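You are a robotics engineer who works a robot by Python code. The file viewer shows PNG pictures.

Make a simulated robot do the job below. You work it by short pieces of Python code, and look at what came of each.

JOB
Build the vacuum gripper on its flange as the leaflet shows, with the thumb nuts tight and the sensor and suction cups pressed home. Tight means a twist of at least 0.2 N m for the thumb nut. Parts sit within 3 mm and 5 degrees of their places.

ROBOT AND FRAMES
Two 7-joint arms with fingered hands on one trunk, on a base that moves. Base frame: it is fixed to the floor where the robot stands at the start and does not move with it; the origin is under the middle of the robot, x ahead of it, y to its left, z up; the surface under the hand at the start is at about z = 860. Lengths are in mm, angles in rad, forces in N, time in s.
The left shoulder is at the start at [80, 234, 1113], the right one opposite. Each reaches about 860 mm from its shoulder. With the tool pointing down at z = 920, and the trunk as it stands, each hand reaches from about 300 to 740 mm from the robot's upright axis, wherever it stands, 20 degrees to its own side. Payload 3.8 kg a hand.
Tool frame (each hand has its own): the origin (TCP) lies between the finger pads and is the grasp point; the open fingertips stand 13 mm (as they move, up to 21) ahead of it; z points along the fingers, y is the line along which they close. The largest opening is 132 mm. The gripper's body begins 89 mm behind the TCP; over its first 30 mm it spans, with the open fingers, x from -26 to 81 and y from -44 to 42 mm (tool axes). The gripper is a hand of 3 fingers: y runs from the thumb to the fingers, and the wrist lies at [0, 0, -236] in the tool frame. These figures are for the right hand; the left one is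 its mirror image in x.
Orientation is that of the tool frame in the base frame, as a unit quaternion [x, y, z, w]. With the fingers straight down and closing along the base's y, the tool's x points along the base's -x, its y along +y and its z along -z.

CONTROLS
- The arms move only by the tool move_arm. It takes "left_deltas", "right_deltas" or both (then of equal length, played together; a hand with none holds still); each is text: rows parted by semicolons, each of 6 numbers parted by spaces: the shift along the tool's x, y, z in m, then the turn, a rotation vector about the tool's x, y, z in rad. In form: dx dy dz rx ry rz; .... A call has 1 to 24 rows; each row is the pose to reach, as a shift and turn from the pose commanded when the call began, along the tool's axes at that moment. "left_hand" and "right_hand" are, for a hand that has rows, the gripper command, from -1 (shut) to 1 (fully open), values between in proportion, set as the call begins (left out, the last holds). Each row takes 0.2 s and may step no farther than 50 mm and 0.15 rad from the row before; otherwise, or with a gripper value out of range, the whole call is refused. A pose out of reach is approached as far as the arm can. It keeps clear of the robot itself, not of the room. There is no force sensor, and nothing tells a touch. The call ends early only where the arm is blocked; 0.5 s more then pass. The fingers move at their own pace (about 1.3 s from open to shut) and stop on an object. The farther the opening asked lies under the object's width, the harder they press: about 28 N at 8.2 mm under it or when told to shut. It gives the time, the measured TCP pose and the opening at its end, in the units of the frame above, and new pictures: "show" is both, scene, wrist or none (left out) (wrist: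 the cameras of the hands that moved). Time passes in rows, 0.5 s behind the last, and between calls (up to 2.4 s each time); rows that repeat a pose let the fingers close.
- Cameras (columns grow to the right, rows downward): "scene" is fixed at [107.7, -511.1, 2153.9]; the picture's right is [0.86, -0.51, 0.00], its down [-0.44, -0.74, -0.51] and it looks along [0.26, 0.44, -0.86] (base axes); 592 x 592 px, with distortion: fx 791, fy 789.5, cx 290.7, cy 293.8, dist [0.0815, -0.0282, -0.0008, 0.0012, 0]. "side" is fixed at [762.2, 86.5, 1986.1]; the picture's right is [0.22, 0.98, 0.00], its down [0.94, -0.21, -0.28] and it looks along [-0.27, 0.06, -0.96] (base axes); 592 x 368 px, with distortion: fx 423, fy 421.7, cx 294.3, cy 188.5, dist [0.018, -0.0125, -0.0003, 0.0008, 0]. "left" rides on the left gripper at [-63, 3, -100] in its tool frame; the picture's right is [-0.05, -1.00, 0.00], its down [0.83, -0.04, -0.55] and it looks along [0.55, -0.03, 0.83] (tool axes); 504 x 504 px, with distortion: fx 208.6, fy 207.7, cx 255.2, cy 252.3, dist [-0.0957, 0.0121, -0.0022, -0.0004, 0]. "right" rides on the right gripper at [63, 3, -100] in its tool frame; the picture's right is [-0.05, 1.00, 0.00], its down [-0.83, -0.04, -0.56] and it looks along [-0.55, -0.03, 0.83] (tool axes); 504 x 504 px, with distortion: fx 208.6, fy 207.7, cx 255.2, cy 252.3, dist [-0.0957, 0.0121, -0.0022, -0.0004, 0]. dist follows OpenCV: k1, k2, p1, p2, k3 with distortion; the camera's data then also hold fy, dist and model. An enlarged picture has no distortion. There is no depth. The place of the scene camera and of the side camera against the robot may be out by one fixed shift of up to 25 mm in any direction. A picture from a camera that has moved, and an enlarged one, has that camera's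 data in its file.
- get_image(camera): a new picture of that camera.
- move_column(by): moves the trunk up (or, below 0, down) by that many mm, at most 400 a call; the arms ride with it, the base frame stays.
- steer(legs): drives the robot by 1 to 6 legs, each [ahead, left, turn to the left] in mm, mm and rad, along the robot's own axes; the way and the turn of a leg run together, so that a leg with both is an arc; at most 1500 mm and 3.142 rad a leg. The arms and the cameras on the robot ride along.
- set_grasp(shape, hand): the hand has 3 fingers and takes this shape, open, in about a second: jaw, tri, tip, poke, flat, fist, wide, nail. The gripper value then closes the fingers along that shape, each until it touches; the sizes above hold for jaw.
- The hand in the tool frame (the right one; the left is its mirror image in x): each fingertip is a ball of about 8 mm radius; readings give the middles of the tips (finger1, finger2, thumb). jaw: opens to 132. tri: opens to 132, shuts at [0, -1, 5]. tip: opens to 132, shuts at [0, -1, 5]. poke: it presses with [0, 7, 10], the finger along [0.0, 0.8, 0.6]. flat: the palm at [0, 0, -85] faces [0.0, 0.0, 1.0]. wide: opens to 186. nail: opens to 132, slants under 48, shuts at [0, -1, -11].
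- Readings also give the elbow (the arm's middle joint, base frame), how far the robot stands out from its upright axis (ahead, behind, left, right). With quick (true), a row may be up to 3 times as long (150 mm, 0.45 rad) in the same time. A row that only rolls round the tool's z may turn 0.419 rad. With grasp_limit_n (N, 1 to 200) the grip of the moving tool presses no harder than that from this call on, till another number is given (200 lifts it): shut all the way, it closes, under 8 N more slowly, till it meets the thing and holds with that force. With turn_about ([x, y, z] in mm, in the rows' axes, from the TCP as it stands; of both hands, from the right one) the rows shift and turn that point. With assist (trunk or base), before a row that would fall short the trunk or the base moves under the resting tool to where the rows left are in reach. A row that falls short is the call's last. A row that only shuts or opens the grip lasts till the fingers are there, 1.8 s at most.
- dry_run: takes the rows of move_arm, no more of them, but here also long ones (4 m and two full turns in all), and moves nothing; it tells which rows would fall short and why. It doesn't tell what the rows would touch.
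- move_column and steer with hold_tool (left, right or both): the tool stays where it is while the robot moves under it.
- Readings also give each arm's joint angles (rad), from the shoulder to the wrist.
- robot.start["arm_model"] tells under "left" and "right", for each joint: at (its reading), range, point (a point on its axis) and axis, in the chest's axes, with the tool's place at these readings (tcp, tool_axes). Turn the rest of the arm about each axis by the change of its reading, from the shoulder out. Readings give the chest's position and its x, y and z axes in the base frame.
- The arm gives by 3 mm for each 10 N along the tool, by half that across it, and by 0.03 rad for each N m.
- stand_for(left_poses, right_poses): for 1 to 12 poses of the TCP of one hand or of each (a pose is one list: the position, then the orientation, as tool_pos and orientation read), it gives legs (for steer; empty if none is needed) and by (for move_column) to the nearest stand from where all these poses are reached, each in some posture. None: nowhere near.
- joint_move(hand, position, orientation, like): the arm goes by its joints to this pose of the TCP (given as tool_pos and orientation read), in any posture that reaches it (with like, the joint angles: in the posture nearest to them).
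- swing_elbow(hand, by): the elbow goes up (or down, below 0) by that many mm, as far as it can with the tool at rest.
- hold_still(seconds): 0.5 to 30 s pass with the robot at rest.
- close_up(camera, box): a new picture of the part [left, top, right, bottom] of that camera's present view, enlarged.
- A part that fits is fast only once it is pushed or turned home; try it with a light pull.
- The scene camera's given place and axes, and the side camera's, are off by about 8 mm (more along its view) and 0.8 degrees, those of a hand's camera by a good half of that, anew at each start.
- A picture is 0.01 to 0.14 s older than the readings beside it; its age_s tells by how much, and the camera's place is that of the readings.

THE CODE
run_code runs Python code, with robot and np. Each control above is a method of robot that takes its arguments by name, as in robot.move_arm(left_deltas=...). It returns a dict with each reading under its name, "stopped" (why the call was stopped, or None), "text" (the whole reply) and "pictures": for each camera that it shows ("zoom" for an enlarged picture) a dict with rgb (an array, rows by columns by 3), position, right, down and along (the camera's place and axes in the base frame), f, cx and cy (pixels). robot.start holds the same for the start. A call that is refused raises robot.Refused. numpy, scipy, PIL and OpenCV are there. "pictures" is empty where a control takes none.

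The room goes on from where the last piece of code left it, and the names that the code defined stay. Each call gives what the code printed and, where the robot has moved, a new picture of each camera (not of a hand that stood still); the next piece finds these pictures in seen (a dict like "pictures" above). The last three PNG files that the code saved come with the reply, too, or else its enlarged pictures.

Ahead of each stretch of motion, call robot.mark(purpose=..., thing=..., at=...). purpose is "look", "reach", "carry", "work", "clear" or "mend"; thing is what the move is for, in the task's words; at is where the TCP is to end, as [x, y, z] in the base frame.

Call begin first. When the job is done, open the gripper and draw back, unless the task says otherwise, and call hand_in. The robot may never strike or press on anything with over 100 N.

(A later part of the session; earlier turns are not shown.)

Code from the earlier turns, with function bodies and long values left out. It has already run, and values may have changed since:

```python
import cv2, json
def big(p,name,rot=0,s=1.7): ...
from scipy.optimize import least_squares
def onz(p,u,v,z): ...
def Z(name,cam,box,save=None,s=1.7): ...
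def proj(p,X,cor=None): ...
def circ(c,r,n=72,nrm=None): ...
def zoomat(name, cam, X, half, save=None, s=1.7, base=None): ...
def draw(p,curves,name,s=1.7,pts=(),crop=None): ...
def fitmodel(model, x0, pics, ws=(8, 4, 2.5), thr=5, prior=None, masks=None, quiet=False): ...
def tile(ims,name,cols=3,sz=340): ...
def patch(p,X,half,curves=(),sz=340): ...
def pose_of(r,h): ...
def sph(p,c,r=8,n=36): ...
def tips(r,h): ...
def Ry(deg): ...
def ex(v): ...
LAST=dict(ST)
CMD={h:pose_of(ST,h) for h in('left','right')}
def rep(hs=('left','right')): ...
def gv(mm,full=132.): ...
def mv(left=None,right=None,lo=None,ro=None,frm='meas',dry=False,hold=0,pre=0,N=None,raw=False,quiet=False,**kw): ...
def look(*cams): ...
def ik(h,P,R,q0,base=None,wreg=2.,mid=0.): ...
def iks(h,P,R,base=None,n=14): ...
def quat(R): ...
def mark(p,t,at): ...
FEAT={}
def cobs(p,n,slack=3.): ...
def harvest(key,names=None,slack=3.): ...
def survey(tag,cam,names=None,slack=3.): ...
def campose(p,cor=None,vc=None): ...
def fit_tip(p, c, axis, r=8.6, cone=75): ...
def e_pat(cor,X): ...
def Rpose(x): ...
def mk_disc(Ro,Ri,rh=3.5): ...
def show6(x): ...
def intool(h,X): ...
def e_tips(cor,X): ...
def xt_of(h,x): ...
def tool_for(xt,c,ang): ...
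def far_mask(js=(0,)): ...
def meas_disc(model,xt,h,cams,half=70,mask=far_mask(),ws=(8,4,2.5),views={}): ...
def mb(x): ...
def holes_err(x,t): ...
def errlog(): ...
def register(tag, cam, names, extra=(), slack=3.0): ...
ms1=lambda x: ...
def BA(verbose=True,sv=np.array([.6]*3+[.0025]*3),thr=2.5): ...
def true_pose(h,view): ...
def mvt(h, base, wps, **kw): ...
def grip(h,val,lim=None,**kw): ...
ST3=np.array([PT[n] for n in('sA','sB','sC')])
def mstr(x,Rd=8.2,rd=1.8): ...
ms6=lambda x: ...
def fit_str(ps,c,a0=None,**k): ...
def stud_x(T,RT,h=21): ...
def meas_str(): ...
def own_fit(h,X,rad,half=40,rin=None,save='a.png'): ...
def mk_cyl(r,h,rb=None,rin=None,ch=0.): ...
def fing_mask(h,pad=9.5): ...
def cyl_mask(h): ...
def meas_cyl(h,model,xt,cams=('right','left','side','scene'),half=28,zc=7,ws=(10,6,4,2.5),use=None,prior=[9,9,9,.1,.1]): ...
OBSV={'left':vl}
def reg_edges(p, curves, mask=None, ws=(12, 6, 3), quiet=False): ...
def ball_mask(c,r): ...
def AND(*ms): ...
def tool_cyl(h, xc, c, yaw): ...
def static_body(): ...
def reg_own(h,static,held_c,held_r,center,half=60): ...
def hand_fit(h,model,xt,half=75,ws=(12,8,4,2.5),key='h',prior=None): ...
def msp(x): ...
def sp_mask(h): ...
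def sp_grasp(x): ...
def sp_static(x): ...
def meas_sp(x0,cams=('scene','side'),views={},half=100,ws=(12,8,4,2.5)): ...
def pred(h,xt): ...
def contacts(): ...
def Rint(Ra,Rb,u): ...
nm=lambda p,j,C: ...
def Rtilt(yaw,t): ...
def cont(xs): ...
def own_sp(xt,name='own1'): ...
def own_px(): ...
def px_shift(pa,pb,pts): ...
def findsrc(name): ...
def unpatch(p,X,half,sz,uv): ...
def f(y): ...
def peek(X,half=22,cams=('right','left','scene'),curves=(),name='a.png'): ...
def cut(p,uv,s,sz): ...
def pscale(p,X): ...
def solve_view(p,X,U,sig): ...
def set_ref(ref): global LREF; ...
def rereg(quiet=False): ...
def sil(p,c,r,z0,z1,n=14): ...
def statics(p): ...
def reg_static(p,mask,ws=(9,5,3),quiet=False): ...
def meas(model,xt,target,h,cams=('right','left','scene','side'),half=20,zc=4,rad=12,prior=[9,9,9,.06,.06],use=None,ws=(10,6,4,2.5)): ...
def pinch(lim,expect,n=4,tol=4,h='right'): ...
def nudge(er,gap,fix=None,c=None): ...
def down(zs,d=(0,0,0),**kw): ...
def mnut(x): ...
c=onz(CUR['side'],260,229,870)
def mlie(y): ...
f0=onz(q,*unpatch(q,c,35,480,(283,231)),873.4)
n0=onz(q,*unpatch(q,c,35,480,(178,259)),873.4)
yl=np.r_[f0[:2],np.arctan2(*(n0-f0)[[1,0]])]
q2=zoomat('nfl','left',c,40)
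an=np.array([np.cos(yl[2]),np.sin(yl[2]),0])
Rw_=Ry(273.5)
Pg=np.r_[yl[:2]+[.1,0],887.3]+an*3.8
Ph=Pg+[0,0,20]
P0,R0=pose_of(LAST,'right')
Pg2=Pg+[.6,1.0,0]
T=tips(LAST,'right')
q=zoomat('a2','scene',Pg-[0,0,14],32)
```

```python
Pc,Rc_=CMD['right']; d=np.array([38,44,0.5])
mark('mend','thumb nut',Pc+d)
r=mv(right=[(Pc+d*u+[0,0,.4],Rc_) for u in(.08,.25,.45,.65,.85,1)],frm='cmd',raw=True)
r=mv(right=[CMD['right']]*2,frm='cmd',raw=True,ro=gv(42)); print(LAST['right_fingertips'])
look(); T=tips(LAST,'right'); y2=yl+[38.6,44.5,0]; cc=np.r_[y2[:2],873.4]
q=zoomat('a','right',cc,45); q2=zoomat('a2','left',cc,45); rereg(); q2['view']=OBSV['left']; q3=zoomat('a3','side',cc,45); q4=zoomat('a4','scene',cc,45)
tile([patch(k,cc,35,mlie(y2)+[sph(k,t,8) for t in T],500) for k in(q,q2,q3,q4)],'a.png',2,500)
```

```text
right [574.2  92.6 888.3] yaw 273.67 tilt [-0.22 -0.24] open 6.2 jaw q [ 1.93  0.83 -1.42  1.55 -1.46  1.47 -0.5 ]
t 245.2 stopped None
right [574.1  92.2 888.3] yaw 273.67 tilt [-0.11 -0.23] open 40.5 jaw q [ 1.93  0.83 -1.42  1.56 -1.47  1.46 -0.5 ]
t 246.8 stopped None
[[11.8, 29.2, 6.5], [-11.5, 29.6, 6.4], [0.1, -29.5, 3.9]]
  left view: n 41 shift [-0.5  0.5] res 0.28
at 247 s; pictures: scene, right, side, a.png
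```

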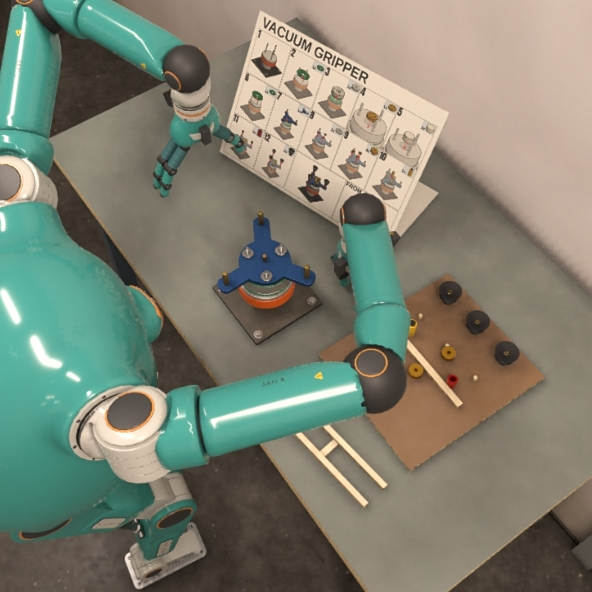

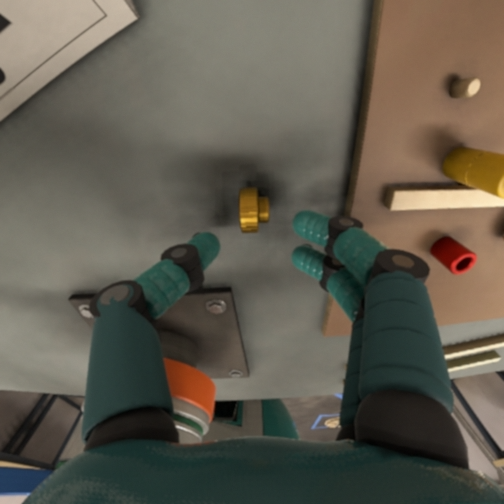

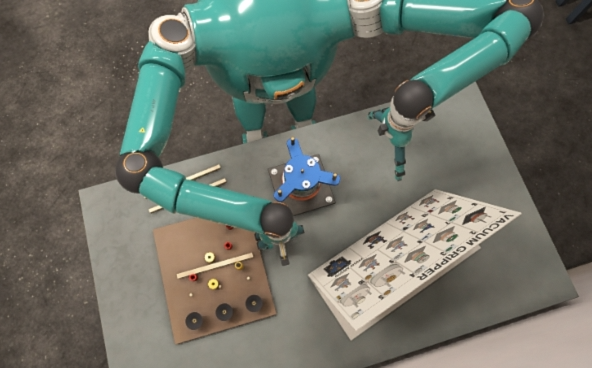

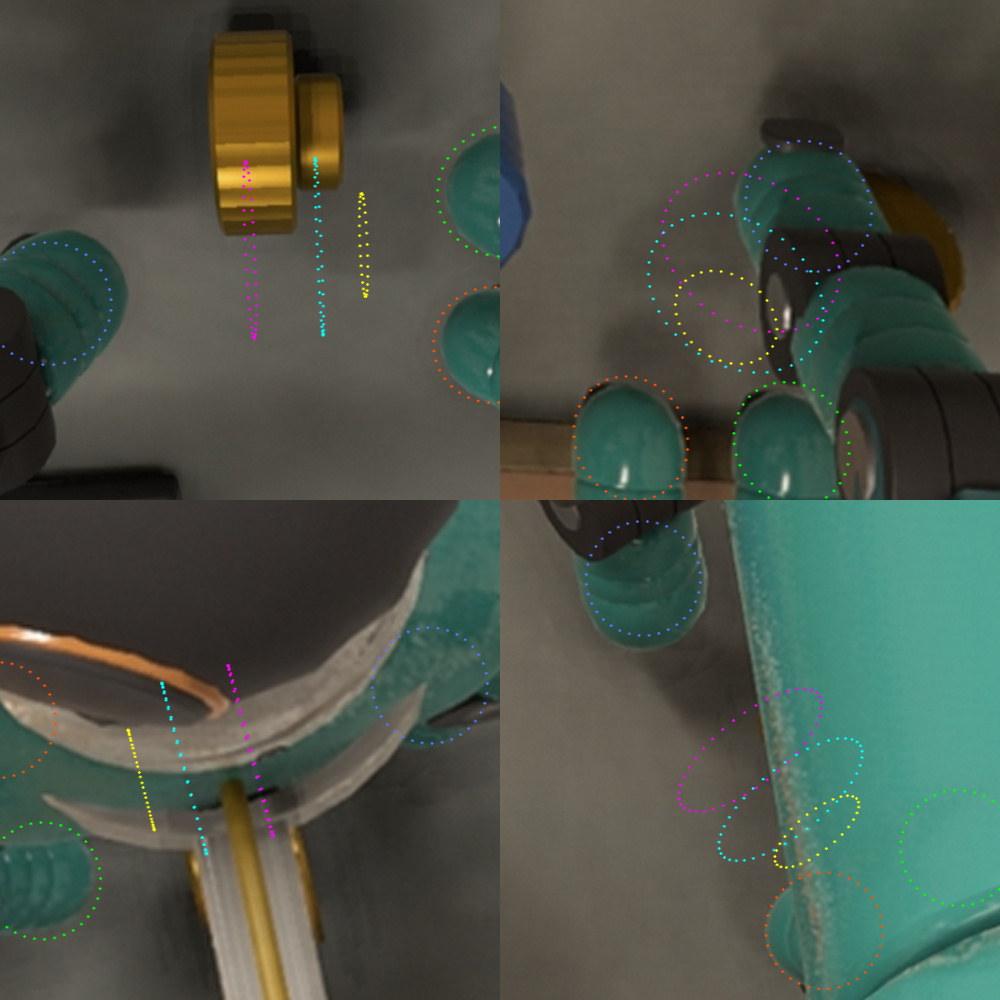

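```python
def fit_lie(y0):
    look('right'); cc=np.r_[y0[:2],873.4]; q=zoomat('a','right',cc,35)
    b=q['rgb'].astype(int); m=((b[...,0]>b[...,2]*1.9+8)&(b[...,1]>b[...,2]*1.35)).astype(np.uint8); n,lab,st,_=cv2.connectedComponentsWithStats(m); k=1+st[1:,4].argmax(); m=(lab==k).astype(np.uint8)
    cnt=max(cv2.findContours(m,cv2.RETR_EXTERNAL,cv2.CHAIN_APPROX_NONE)[0],key=len)[:,0].astype(float)
    th=np.radians(np.arange(0,360,15)); D=np.c_[np.cos(th),np.sin(th)]; sup=(cnt@D.T).max(0)+.5
    s=least_squares(lambda y:(proj(q,np.concatenate(mlie(y)))@D.T).max(0)-sup,y0,loss='soft_l1'); print(s.x[:2].round(1),np.degrees(s.x[2]).round(1),abs(s.fun).mean().round(1)); draw(q,mlie(s.x),'a.png',1.4); return s.x
y3=fit_lie(y2+[17,4,0]); y3=fit_lie(y3)
```

```text
[591.2  99.5] -86.8 1.6
[591.1  99.4] -86.8 1.5
at 247 s; pictures: a.png
```

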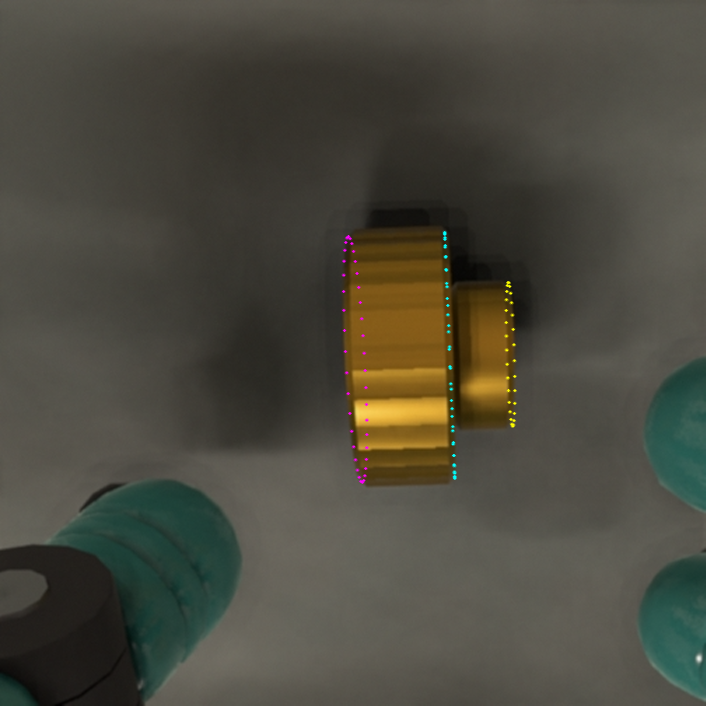

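```python
an=np.array([np.cos(y3[2]),np.sin(y3[2]),0]); Rw_=Ry(273.2); f3=np.r_[y3[:2],892.6]
at=lambda fw:(f3+an*(fw+29.6),Rw_)
P0,R0=pose_of(LAST,'right'); print((at(-15)[0]-P0).round(1))
mark('mend','thumb nut',at(16)[0])
r=mv(right=[((P0+at(-17)[0])/2,Rw_),at(-16),at(-12),at(-6),at(0),at(6),at(12),at(16)],raw=True)
look(); cc=np.r_[y3[:2],870]+an*22; T=tips(LAST,'right'); rereg()
qs=[zoomat('a'+k,k,cc,45) for k in('right','left','side','scene')]; qs[1]['view']=OBSV['left']
tile([patch(k,cc,40,[sph(k,t,8) for t in T],500) for k in qs],'a.png',2,500)
```

```text
[17.8 -7.3  4.3]
right [594.1  53.2 891.8] yaw 273.09 tilt [0.22 0.24] open 40.6 jaw q [ 1.91  0.9  -1.41  1.51 -1.46  1.47 -0.6 ]
t 249.0 stopped None
  left view: n 44 shift [-0.6  0.4] res 0.13
at 249 s; pictures: scene, right, side, a.png
```

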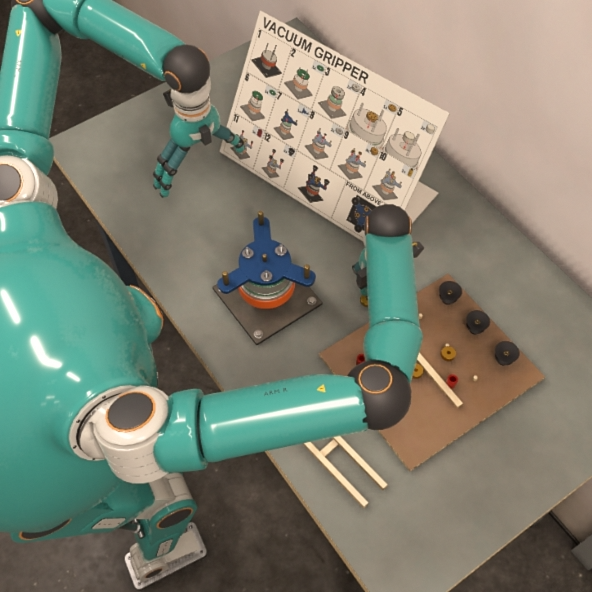

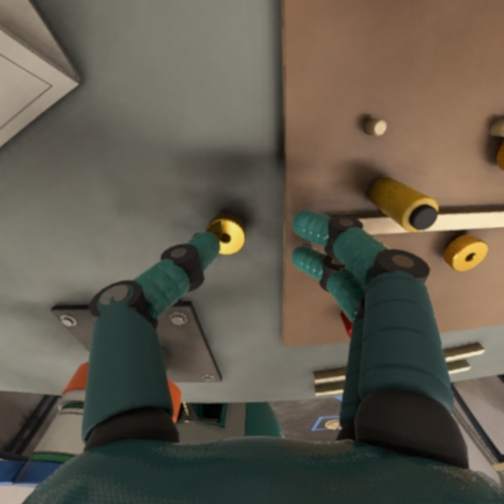

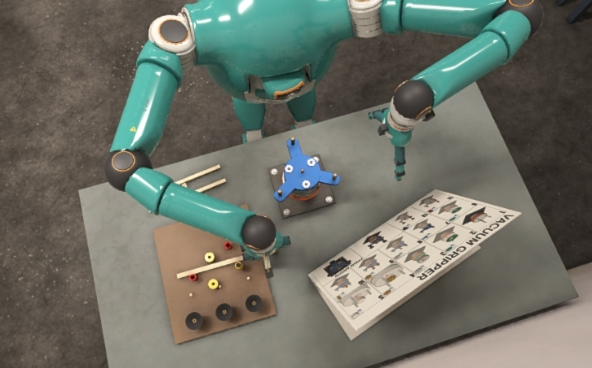

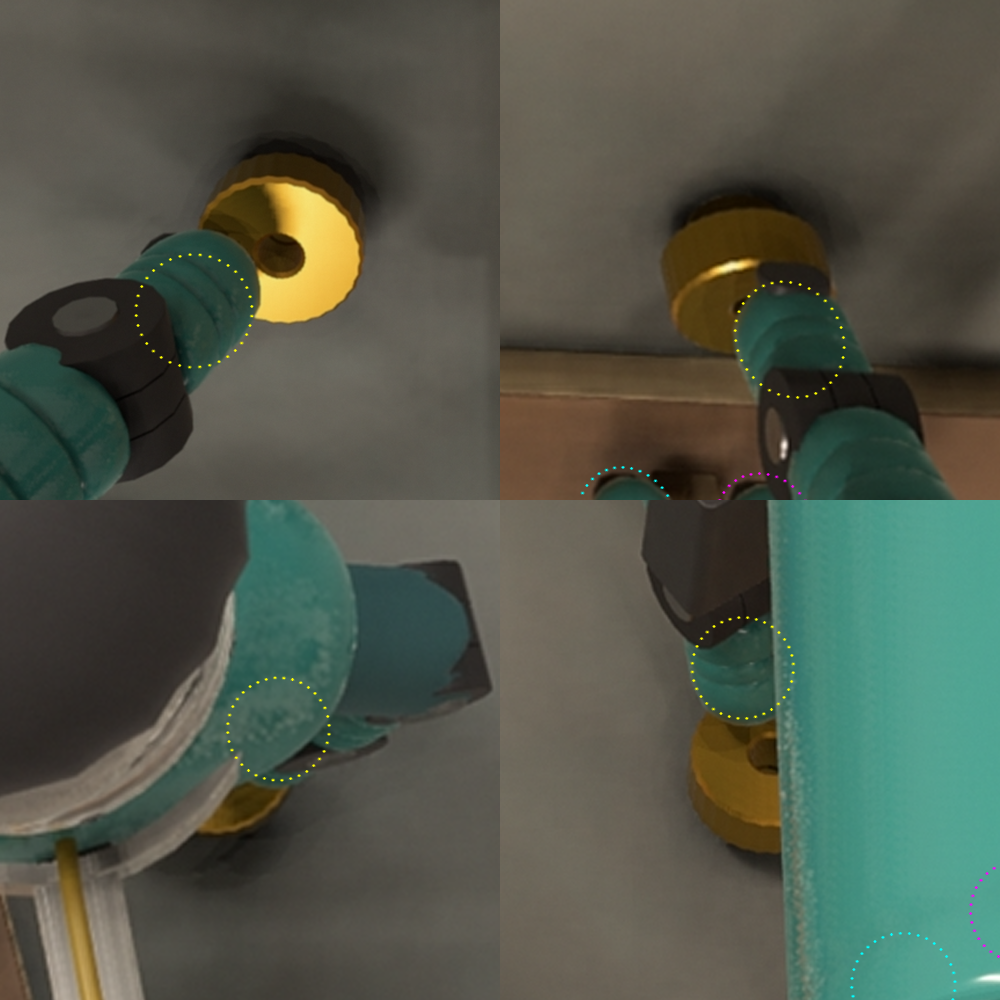

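```python
c0=onz(qs[0],*unpatch(qs[0],cc,40,500,(281,256)),876.8); print(c0)
xo=own_fit('right',c0,12.25,half=35,rin=3.6,save='b.png')
Rw_=Ry(275); Pg=np.r_[xo[:2],877.9]+Rw_@[0,-2.0,0]
P0,R0=pose_of(LAST,'right')
mark('mend','thumb nut',Pg)
r=mv(right=[((P0+Pg)/2*[1,1,0]+[0,0,P0[2]+1.5],Rw_),(Pg+[0,0,14],Rw_),(Pg+[0,0,9],Rw_),(Pg+[0,0,3],Rw_),(Pg,Rw_)],raw=True,ro=gv(33))
ok=pinch(9,18,4)
def show_grip(c,half=24,name='a.png',model=None,cams=('right','left','scene')):
    look(); rereg(True); T=tips(LAST,'right'); ims=[]
    for k in cams:
        q=zoomat('g'+k,k,c,half+8); q['view']=OBSV['left'] if k=='left' else None
        ims.append(patch(q,c,half,(model or [])+[sph(q,t,9 if j==2 else 7.5) for j,t in enumerate(T)],480))
    tile(ims,name,len(cams),480)
show_grip(xo[:3]-[0,0,4]); pa=Z('w_a','right',[185,180,325,320])
```

```text
[595.16435161  71.50155486 876.8       ]
seen [594.88  71.57 876.8   11.74] in tool [  1.71 -18.24  15.08]
right [594.4  71.6 878.3] yaw 274.93 tilt [-0.22 -0.24] open 32.6 jaw q [ 1.9   0.84 -1.42  1.48 -1.48  1.46 -0.61]
t 250.4 stopped None
right [594.3  71.7 878.4] yaw 274.93 tilt [-0.22 -0.12] open 17.4 jaw q [ 1.9   0.84 -1.42  1.48 -1.48  1.46 -0.61]
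t 252.0 stopped None
  tips [[12.0, 14.6, 4.7], [-12.3, 18.4, 5.0], [1.1, -18.2, 4.3]]
at 252 s; pictures: scene, right, side, b.png, a.png
```

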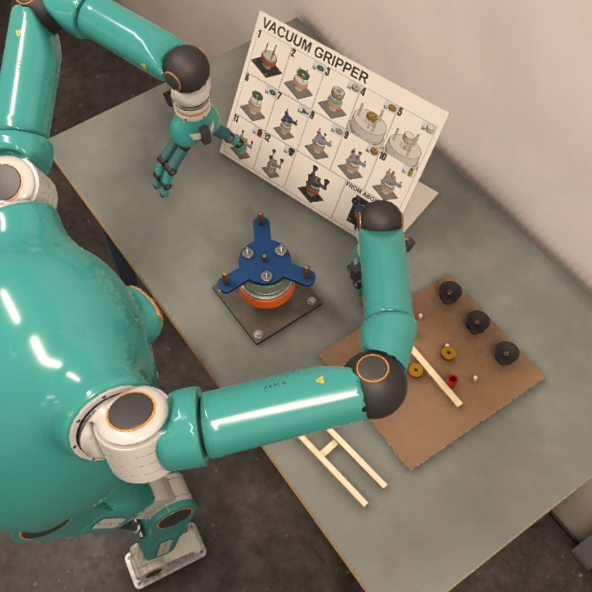

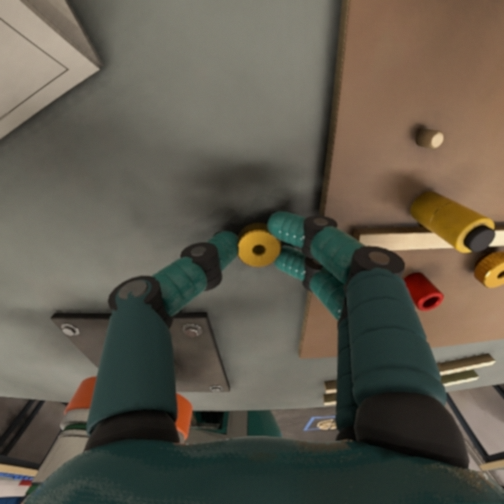

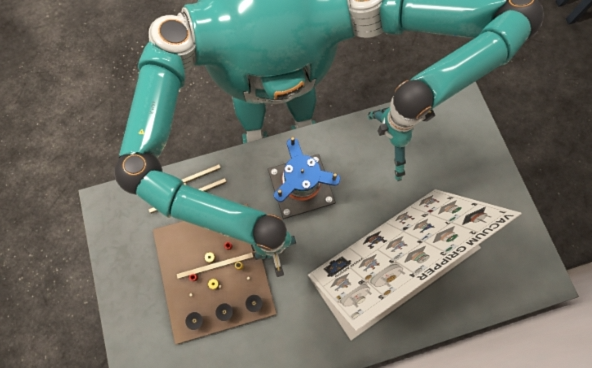

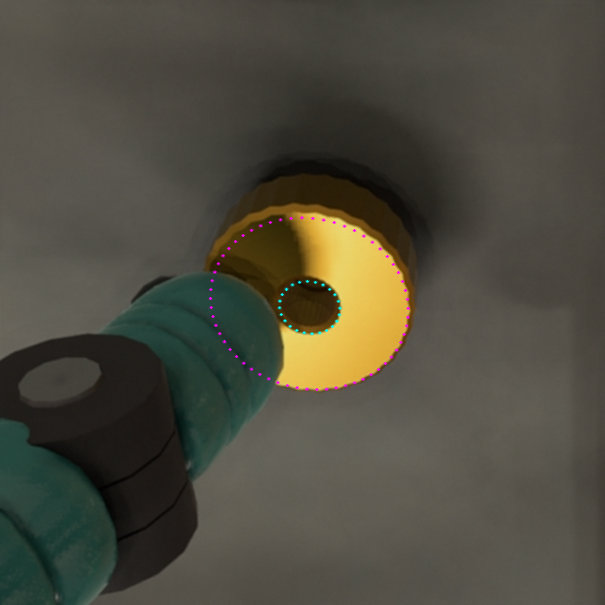

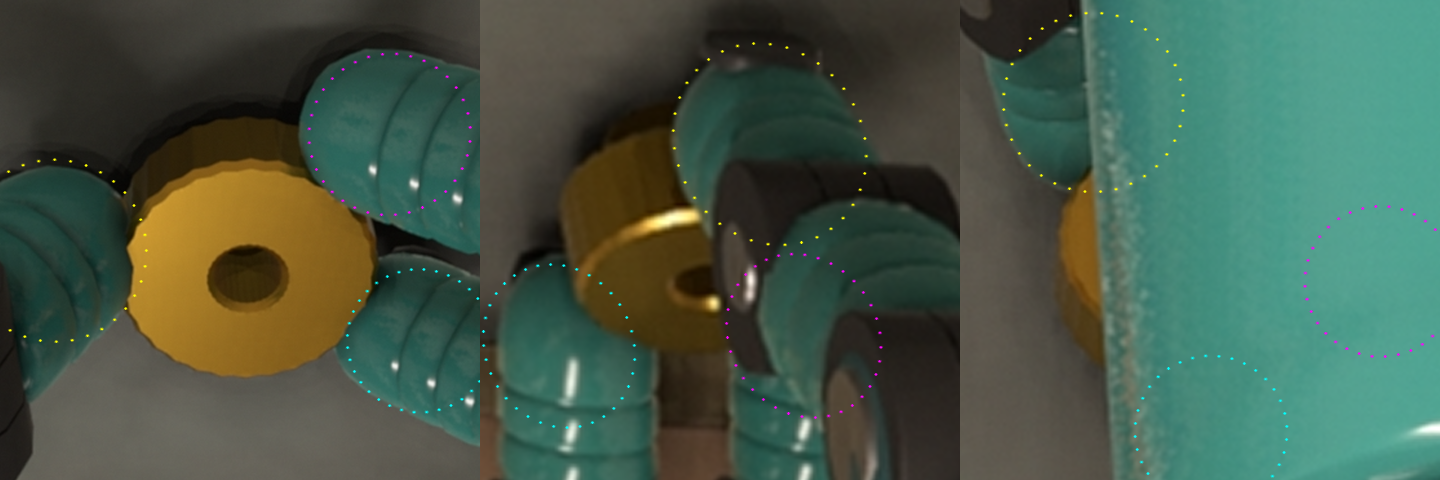

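```python
down([1.2,2.5])
look('right'); pb=Z('w_b','right',[185,180,325,320]); tile([pa['rgb'],pb['rgb']],'b.png',2,600)
print(px_shift(pa,pb,[(268,250)]), LAST['right_opening'])
print(robot.dry_run(right_deltas='0 0 0 0 0 0')['text'])
```

```text
right [594.6  73.8 876.9] yaw 274.93 tilt [-0.1  -0.23] open 17.3 jaw q [ 1.9   0.84 -1.42  1.48 -1.48  1.46 -0.61]
t 252.9 stopped None
  tips [[12.0, 14.6, 4.7], [-12.3, 18.4, 5.0], [1.1, -18.2, 4.3]]
[(np.int64(-2), np.int64(2), 0.98)] 17.3
every row is in reach
right fingertips at the last pose, as now bent (base frame): [[608.0, 59.0, 870.0], [584.0, 54.0, 870.0], [593.0, 91.0, 871.0]]
at 253 s; pictures: scene, side, b.png
```

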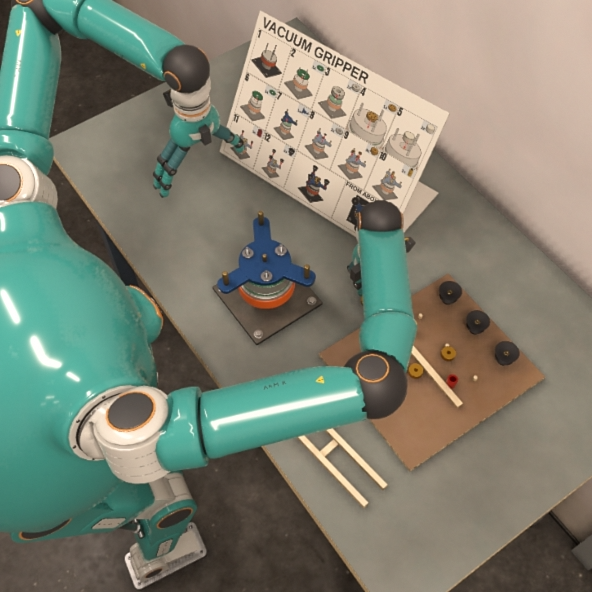

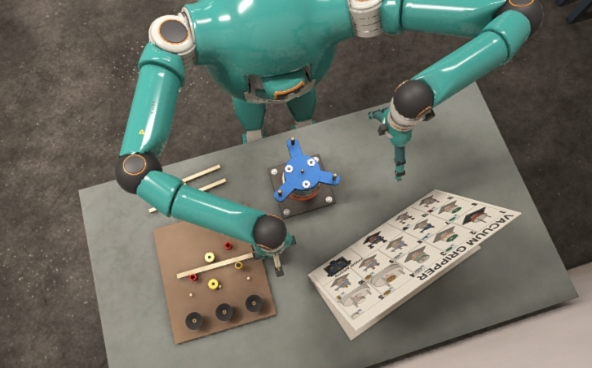

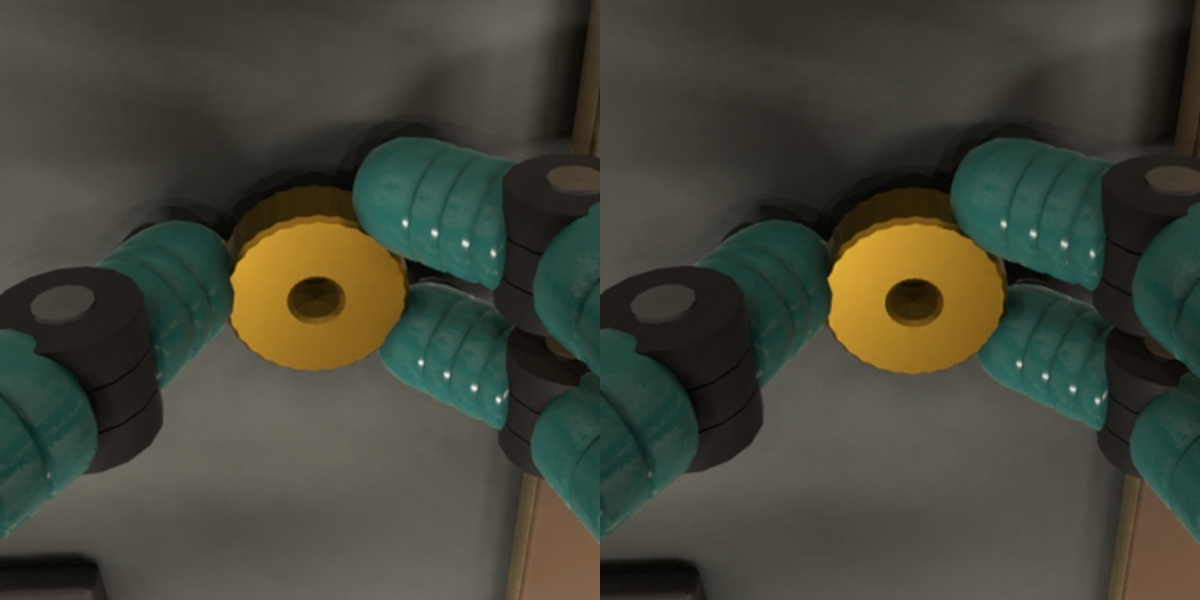

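```python
Pc,Rc_=CMD['right']; cn=Pc+Rc_@[-1,2,0]
def about(P,R,c,a): D=ex([0,0,a]); return (c+D@(P-c),D@R)
ps_=[(Pc+[0,0,4],Rc_),(Pc+[0,0,8],Rc_)]+[about(Pc+[0,0,8],Rc_,cn+[0,0,8],a) for a in np.radians(88)*np.array([.1,.3,.52,.74,.92,1])]
mark('carry','thumb nut',ST3[0]+[0,0,22])
r=mv(right=ps_,frm='cmd',raw=True); print(LAST['right_fingertips'])
look('right'); pc=Z('w_c','right',[185,180,325,320]); tile([pb['rgb'],pc['rgb']],'b.png',2,600)
print(px_shift(pa,pc,[(268,250)]), LAST['right_opening'])
```

```text
right [592.2  71.7 882.4] yaw 3.08 tilt [-0.24 -0.25] open 17.6 jaw q [ 1.87  0.84 -1.37  1.48 -1.5   1.5  -2.14]
t 254.9 stopped None
[[12.0, 14.6, 4.7], [-12.3, 18.4, 5.0], [1.1, -18.2, 4.3]]
[(np.int64(-1), np.int64(1), 0.94)] 17.6
at 255 s; pictures: scene, right, side, b.png
```

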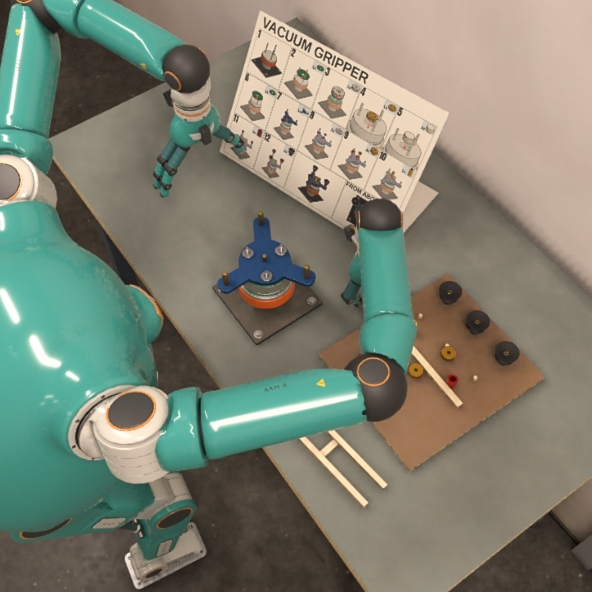

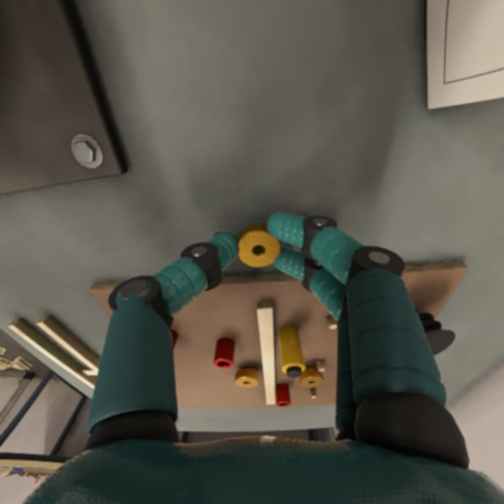

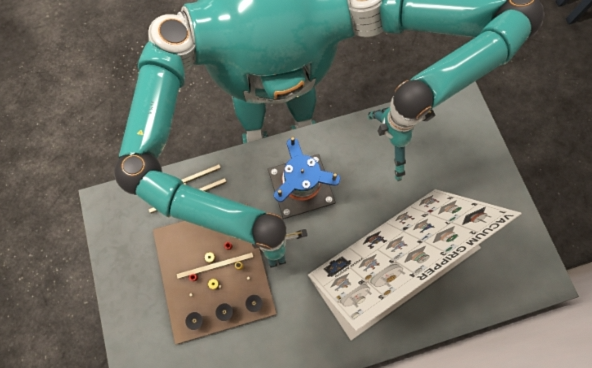

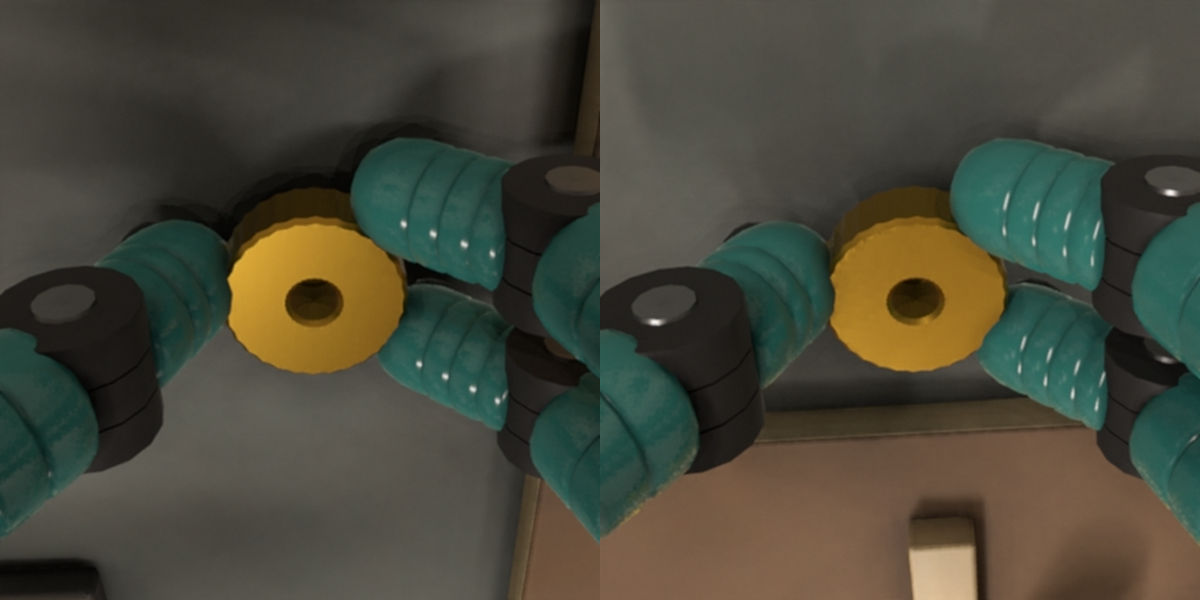

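```python
xt=(np.array([-0.8,2.0,1.0]),np.array([0,0,-1.]))
Pt,Rt=tool_cyl('right',xt,ST3[0]+[0,0,16+7],363)
mark('carry','thumb nut',Pt)
r=mv(right=[([588,105,935],Rt),([552,172,1030],Rt),(Pt+[4,0,17],Rt),(Pt,Rt)],blend=30,N=21); print('landing',pose_of(LAST,'right')[0]-Pt,LAST['right_fingertips'])
look('right'); pd=Z('w_d','right',[185,180,325,320]); print(px_shift(pa,pd,[(268,250)]))
def mnut(x):
    R=ex([x[3],x[4],0]); return [circ([0,0,-.4],12.3,60)@R.T+x[:3],circ([0,0,-9.1],12.3,60)@R.T+x[:3],circ([0,0,0],3.7,32)@R.T+x[:3]]
x,er,xt2=meas(mnut,xt,ST3[0],15.8,half=24,zc=9,rad=18,prior=[9,9,9,.05,.05])
```

```text
right [ 468.7  180.7 1028.9] yaw 3.08 tilt [0.07 0.25] open 17.5 jaw q [ 2.18  0.73 -1.25  1.71 -1.25  1.66 -1.7 ]
t 259.6 stopped None
landing [-1.19150611 -0.39481172  0.76025814] [[12.0, 14.6, 4.7], [-11.6, 17.4, 4.2], [1.1, -18.2, 4.3]]
[(np.int64(-3), np.int64(1), 0.94)]
  left view: n 34 shift [-0.3 -0.6] res 0.1
  own view: n 85 [-0.19  0.33 -0.3 ] [0.02 0.14 0.2 ]
   n 134 med 0.58 [ 471.04  178.69 1028.53] tilt [3.6 0.7] in tool [-2.1  2.2  0.4]
bottom - target [-1.09 -0.72  8.63]
at 260 s; pictures: scene, right, side, a.png
```

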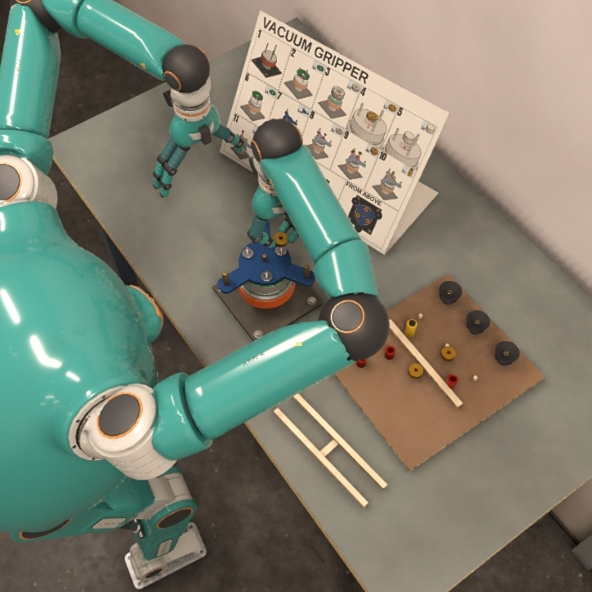

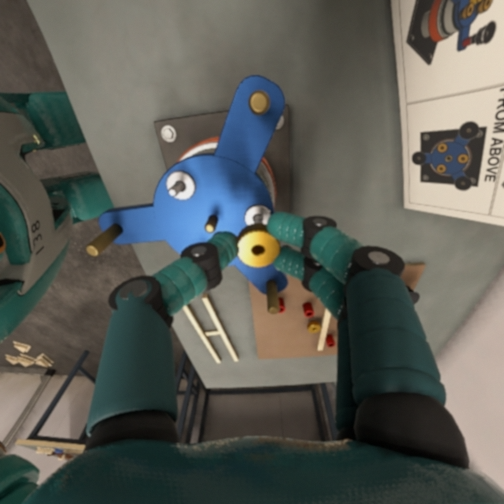

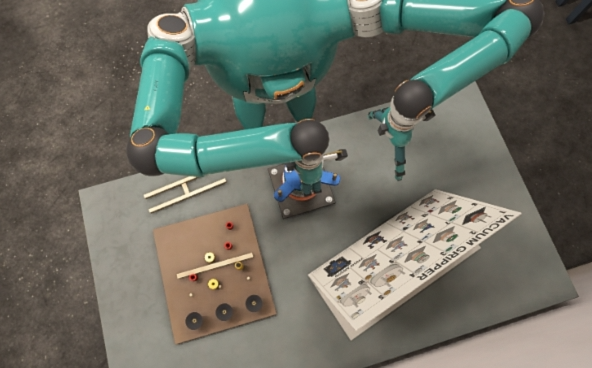

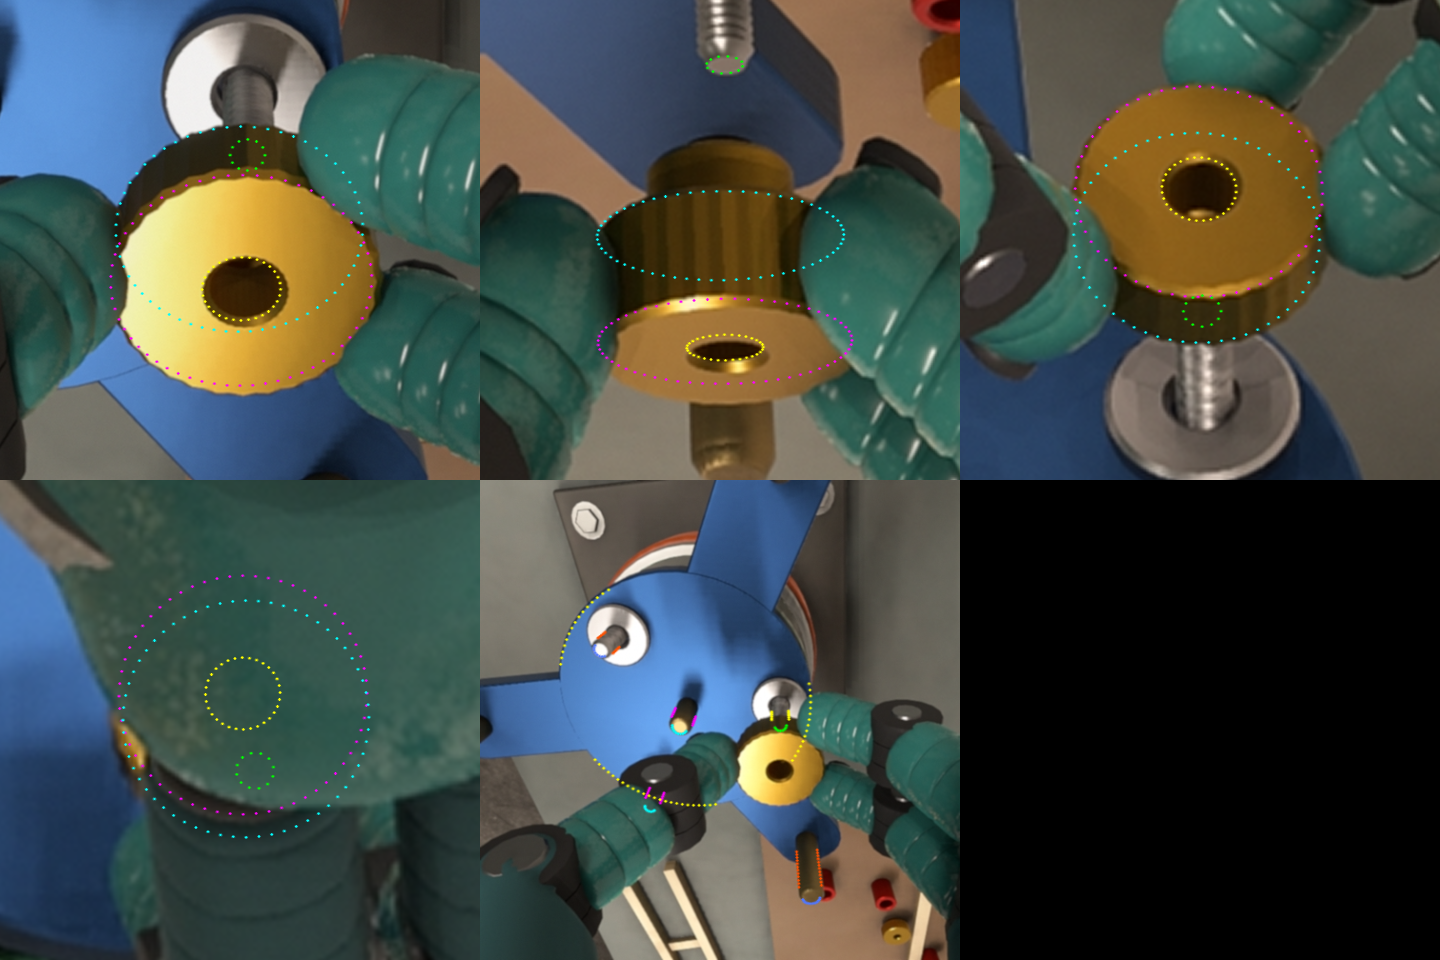

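```python
def mnut(x):
    R=ex([x[3],x[4],0]); return [C@R.T+x[:3] for C in(circ([0,0,-.4],12.45,60),circ([0,0,-9.6],12.45,60),circ([0,0,0],3.9,32),circ([0,0,-15.5],7.3,40))]
_cm=cyl_mask
def cyl_mask(h):
    fm=fing_mask(h,9.0)
    def m(p,j,C):
        o,_=campose(p); n=C-C.mean(0); far=((o-C)*n).sum(1)<0
        if j==3: return fm(p,C)&~far&(p['cam']=='left')
        return fm(p,C)&(far if j==0 else ~far if j==1 else True)
    return m
x,er,xt2=meas(mnut,(xt2[0],np.array([0,0,-1.])),ST3[0],16,cams=('right','left','scene'),half=24,zc=9,rad=18,prior=[9,9,9,.05,.05],ws=(8,5,3,2.5))
```

```text
left view: n 27 shift [-0.3 -0.6] res 0.22
  own view: n 82 [-0.19  0.36 -0.33] [0.02 0.14 0.22]
   n 201 med 0.47 [ 471.41  178.62 1029.22] tilt [-1.1  0.5] in tool [-2.2  2.6 -0.3]
bottom - target [-0.67 -2.09  9.09]
at 260 s; pictures: a.png
```

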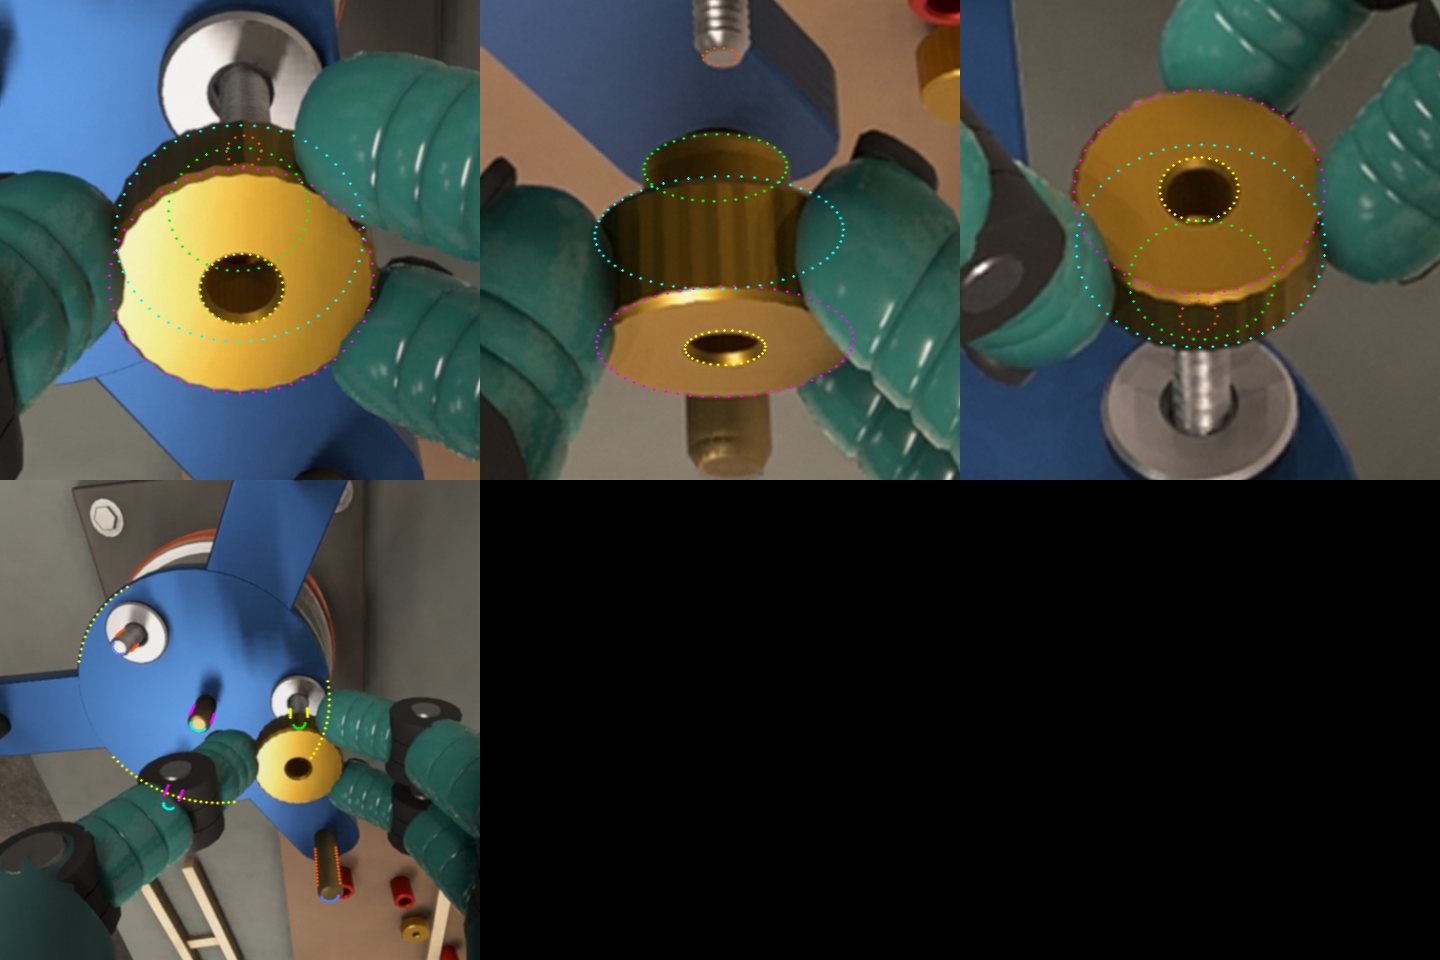

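```python
def mn(k,xt,**kw): return meas(mnut,(xt[0],np.array([0,0,-1.])),ST3[k],16,cams=kw.get('cams',('right','left','scene')),half=24,zc=9,rad=18,prior=[9,9,9,.04,.04],ws=kw.get('ws',(8,5,3,2.5)))
P0,R0=pose_of(LAST,'right'); P1=P0-er*[1,.92,1]+[0,0,1.8]
mv(right=[((P0+P1)/2-er*[.5,.46,0],R0),(P1,R0)],raw=True)
x,er,xt2=mn(0,xt2)
if np.linalg.norm(er[:2])<.8:
    down(np.array([1.5,3,4.5,6])+er[2]-2,d=np.r_[-er[:2]*.7,0])
    x,er,xt2=mn(0,xt2)
```

```text
right [ 471.5  183.3 1022.6] yaw 3.08 tilt [-0.    0.16] open 17.5 jaw q [ 2.17  0.72 -1.26  1.71 -1.26  1.65 -1.7 ]
t 260.2 stopped None
  left view: n 18 shift [-0.6  0.7] res 0.49
  own view: n 74 [-0.19  1.31  1.02] [0.07 0.13 0.22]
   n 198 med 0.42 [ 472.95  180.76 1021.94] tilt [-0.6  0.5] in tool [-2.6  1.3  0.7]
bottom - target [0.88 0.18 1.8 ]
at 260 s; pictures: scene, right, side, a.png
```

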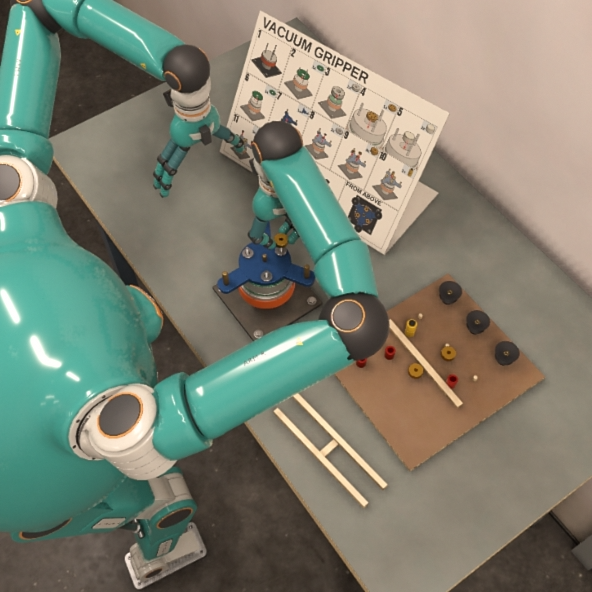

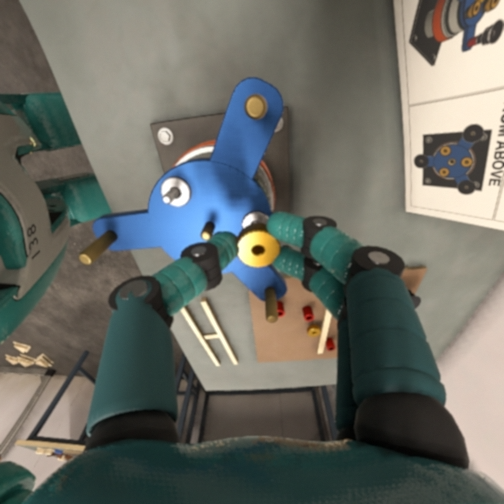

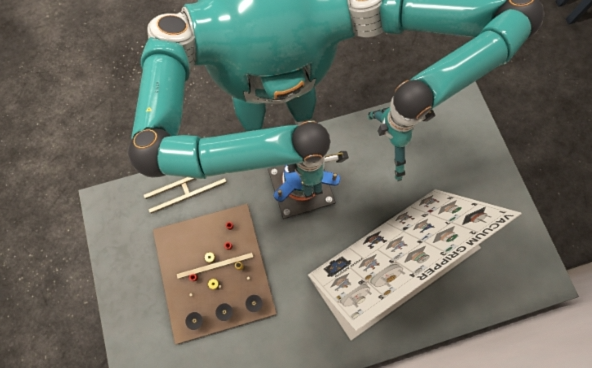

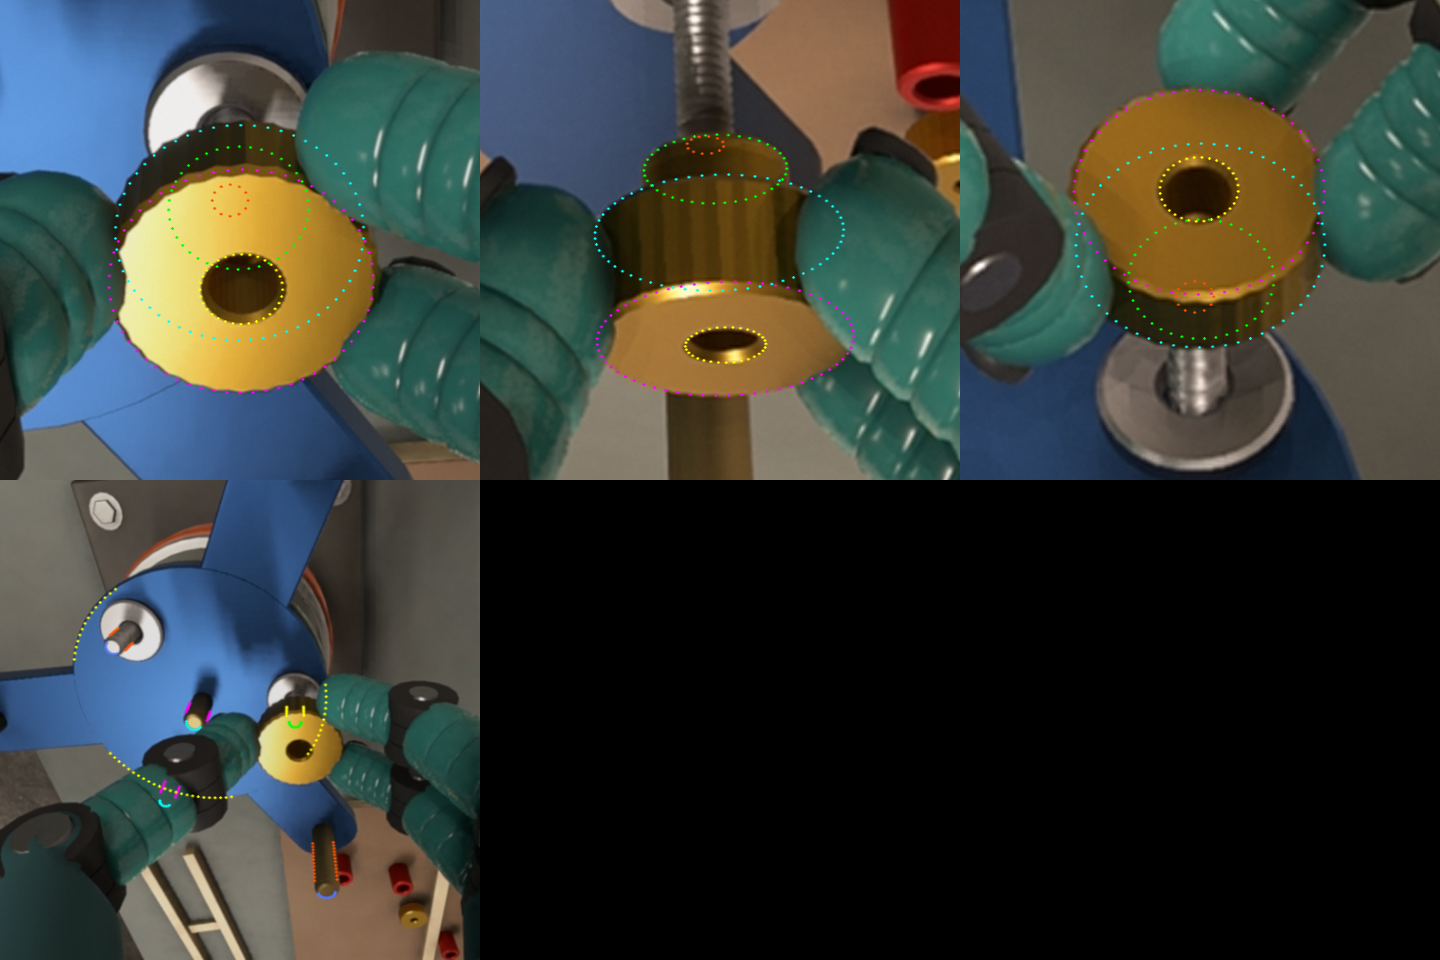

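```python
mark('work','thumb nut',ST3[0]+[0,0,12])
down([.6,2,4,6],d=[-.9,-.15,0])
x,er,xt2=mn(0,xt2)
look('right'); pe_=Z('w_e','right',[185,180,325,320]); print(px_shift(pd,pe_,[(266,251)]))
```

```text
right [ 469.8  183.1 1014.6] yaw 2.92 tilt [0.07 0.25] open 17.5 jaw q [ 2.16  0.72 -1.26  1.73 -1.27  1.64 -1.69]
t 261.5 stopped None
  tips [[12.0, 14.6, 4.7], [-11.6, 17.4, 4.2], [1.1, -18.2, 4.3]]
  left view: n 29 shift [-0.9  0.6] res 0.21
  own view: n 73 [-0.34  1.47  1.04] [0.09 0.16 0.15]
   n 202 med 0.49 [ 471.48  180.69 1015.81] tilt [-1.5 -0.1] in tool [-2.5  1.6 -1.2]
bottom - target [-0.42 -0.13 -4.33]
[(np.int64(0), np.int64(0), 0.97)]
at 261 s; pictures: scene, right, side, a.png
```

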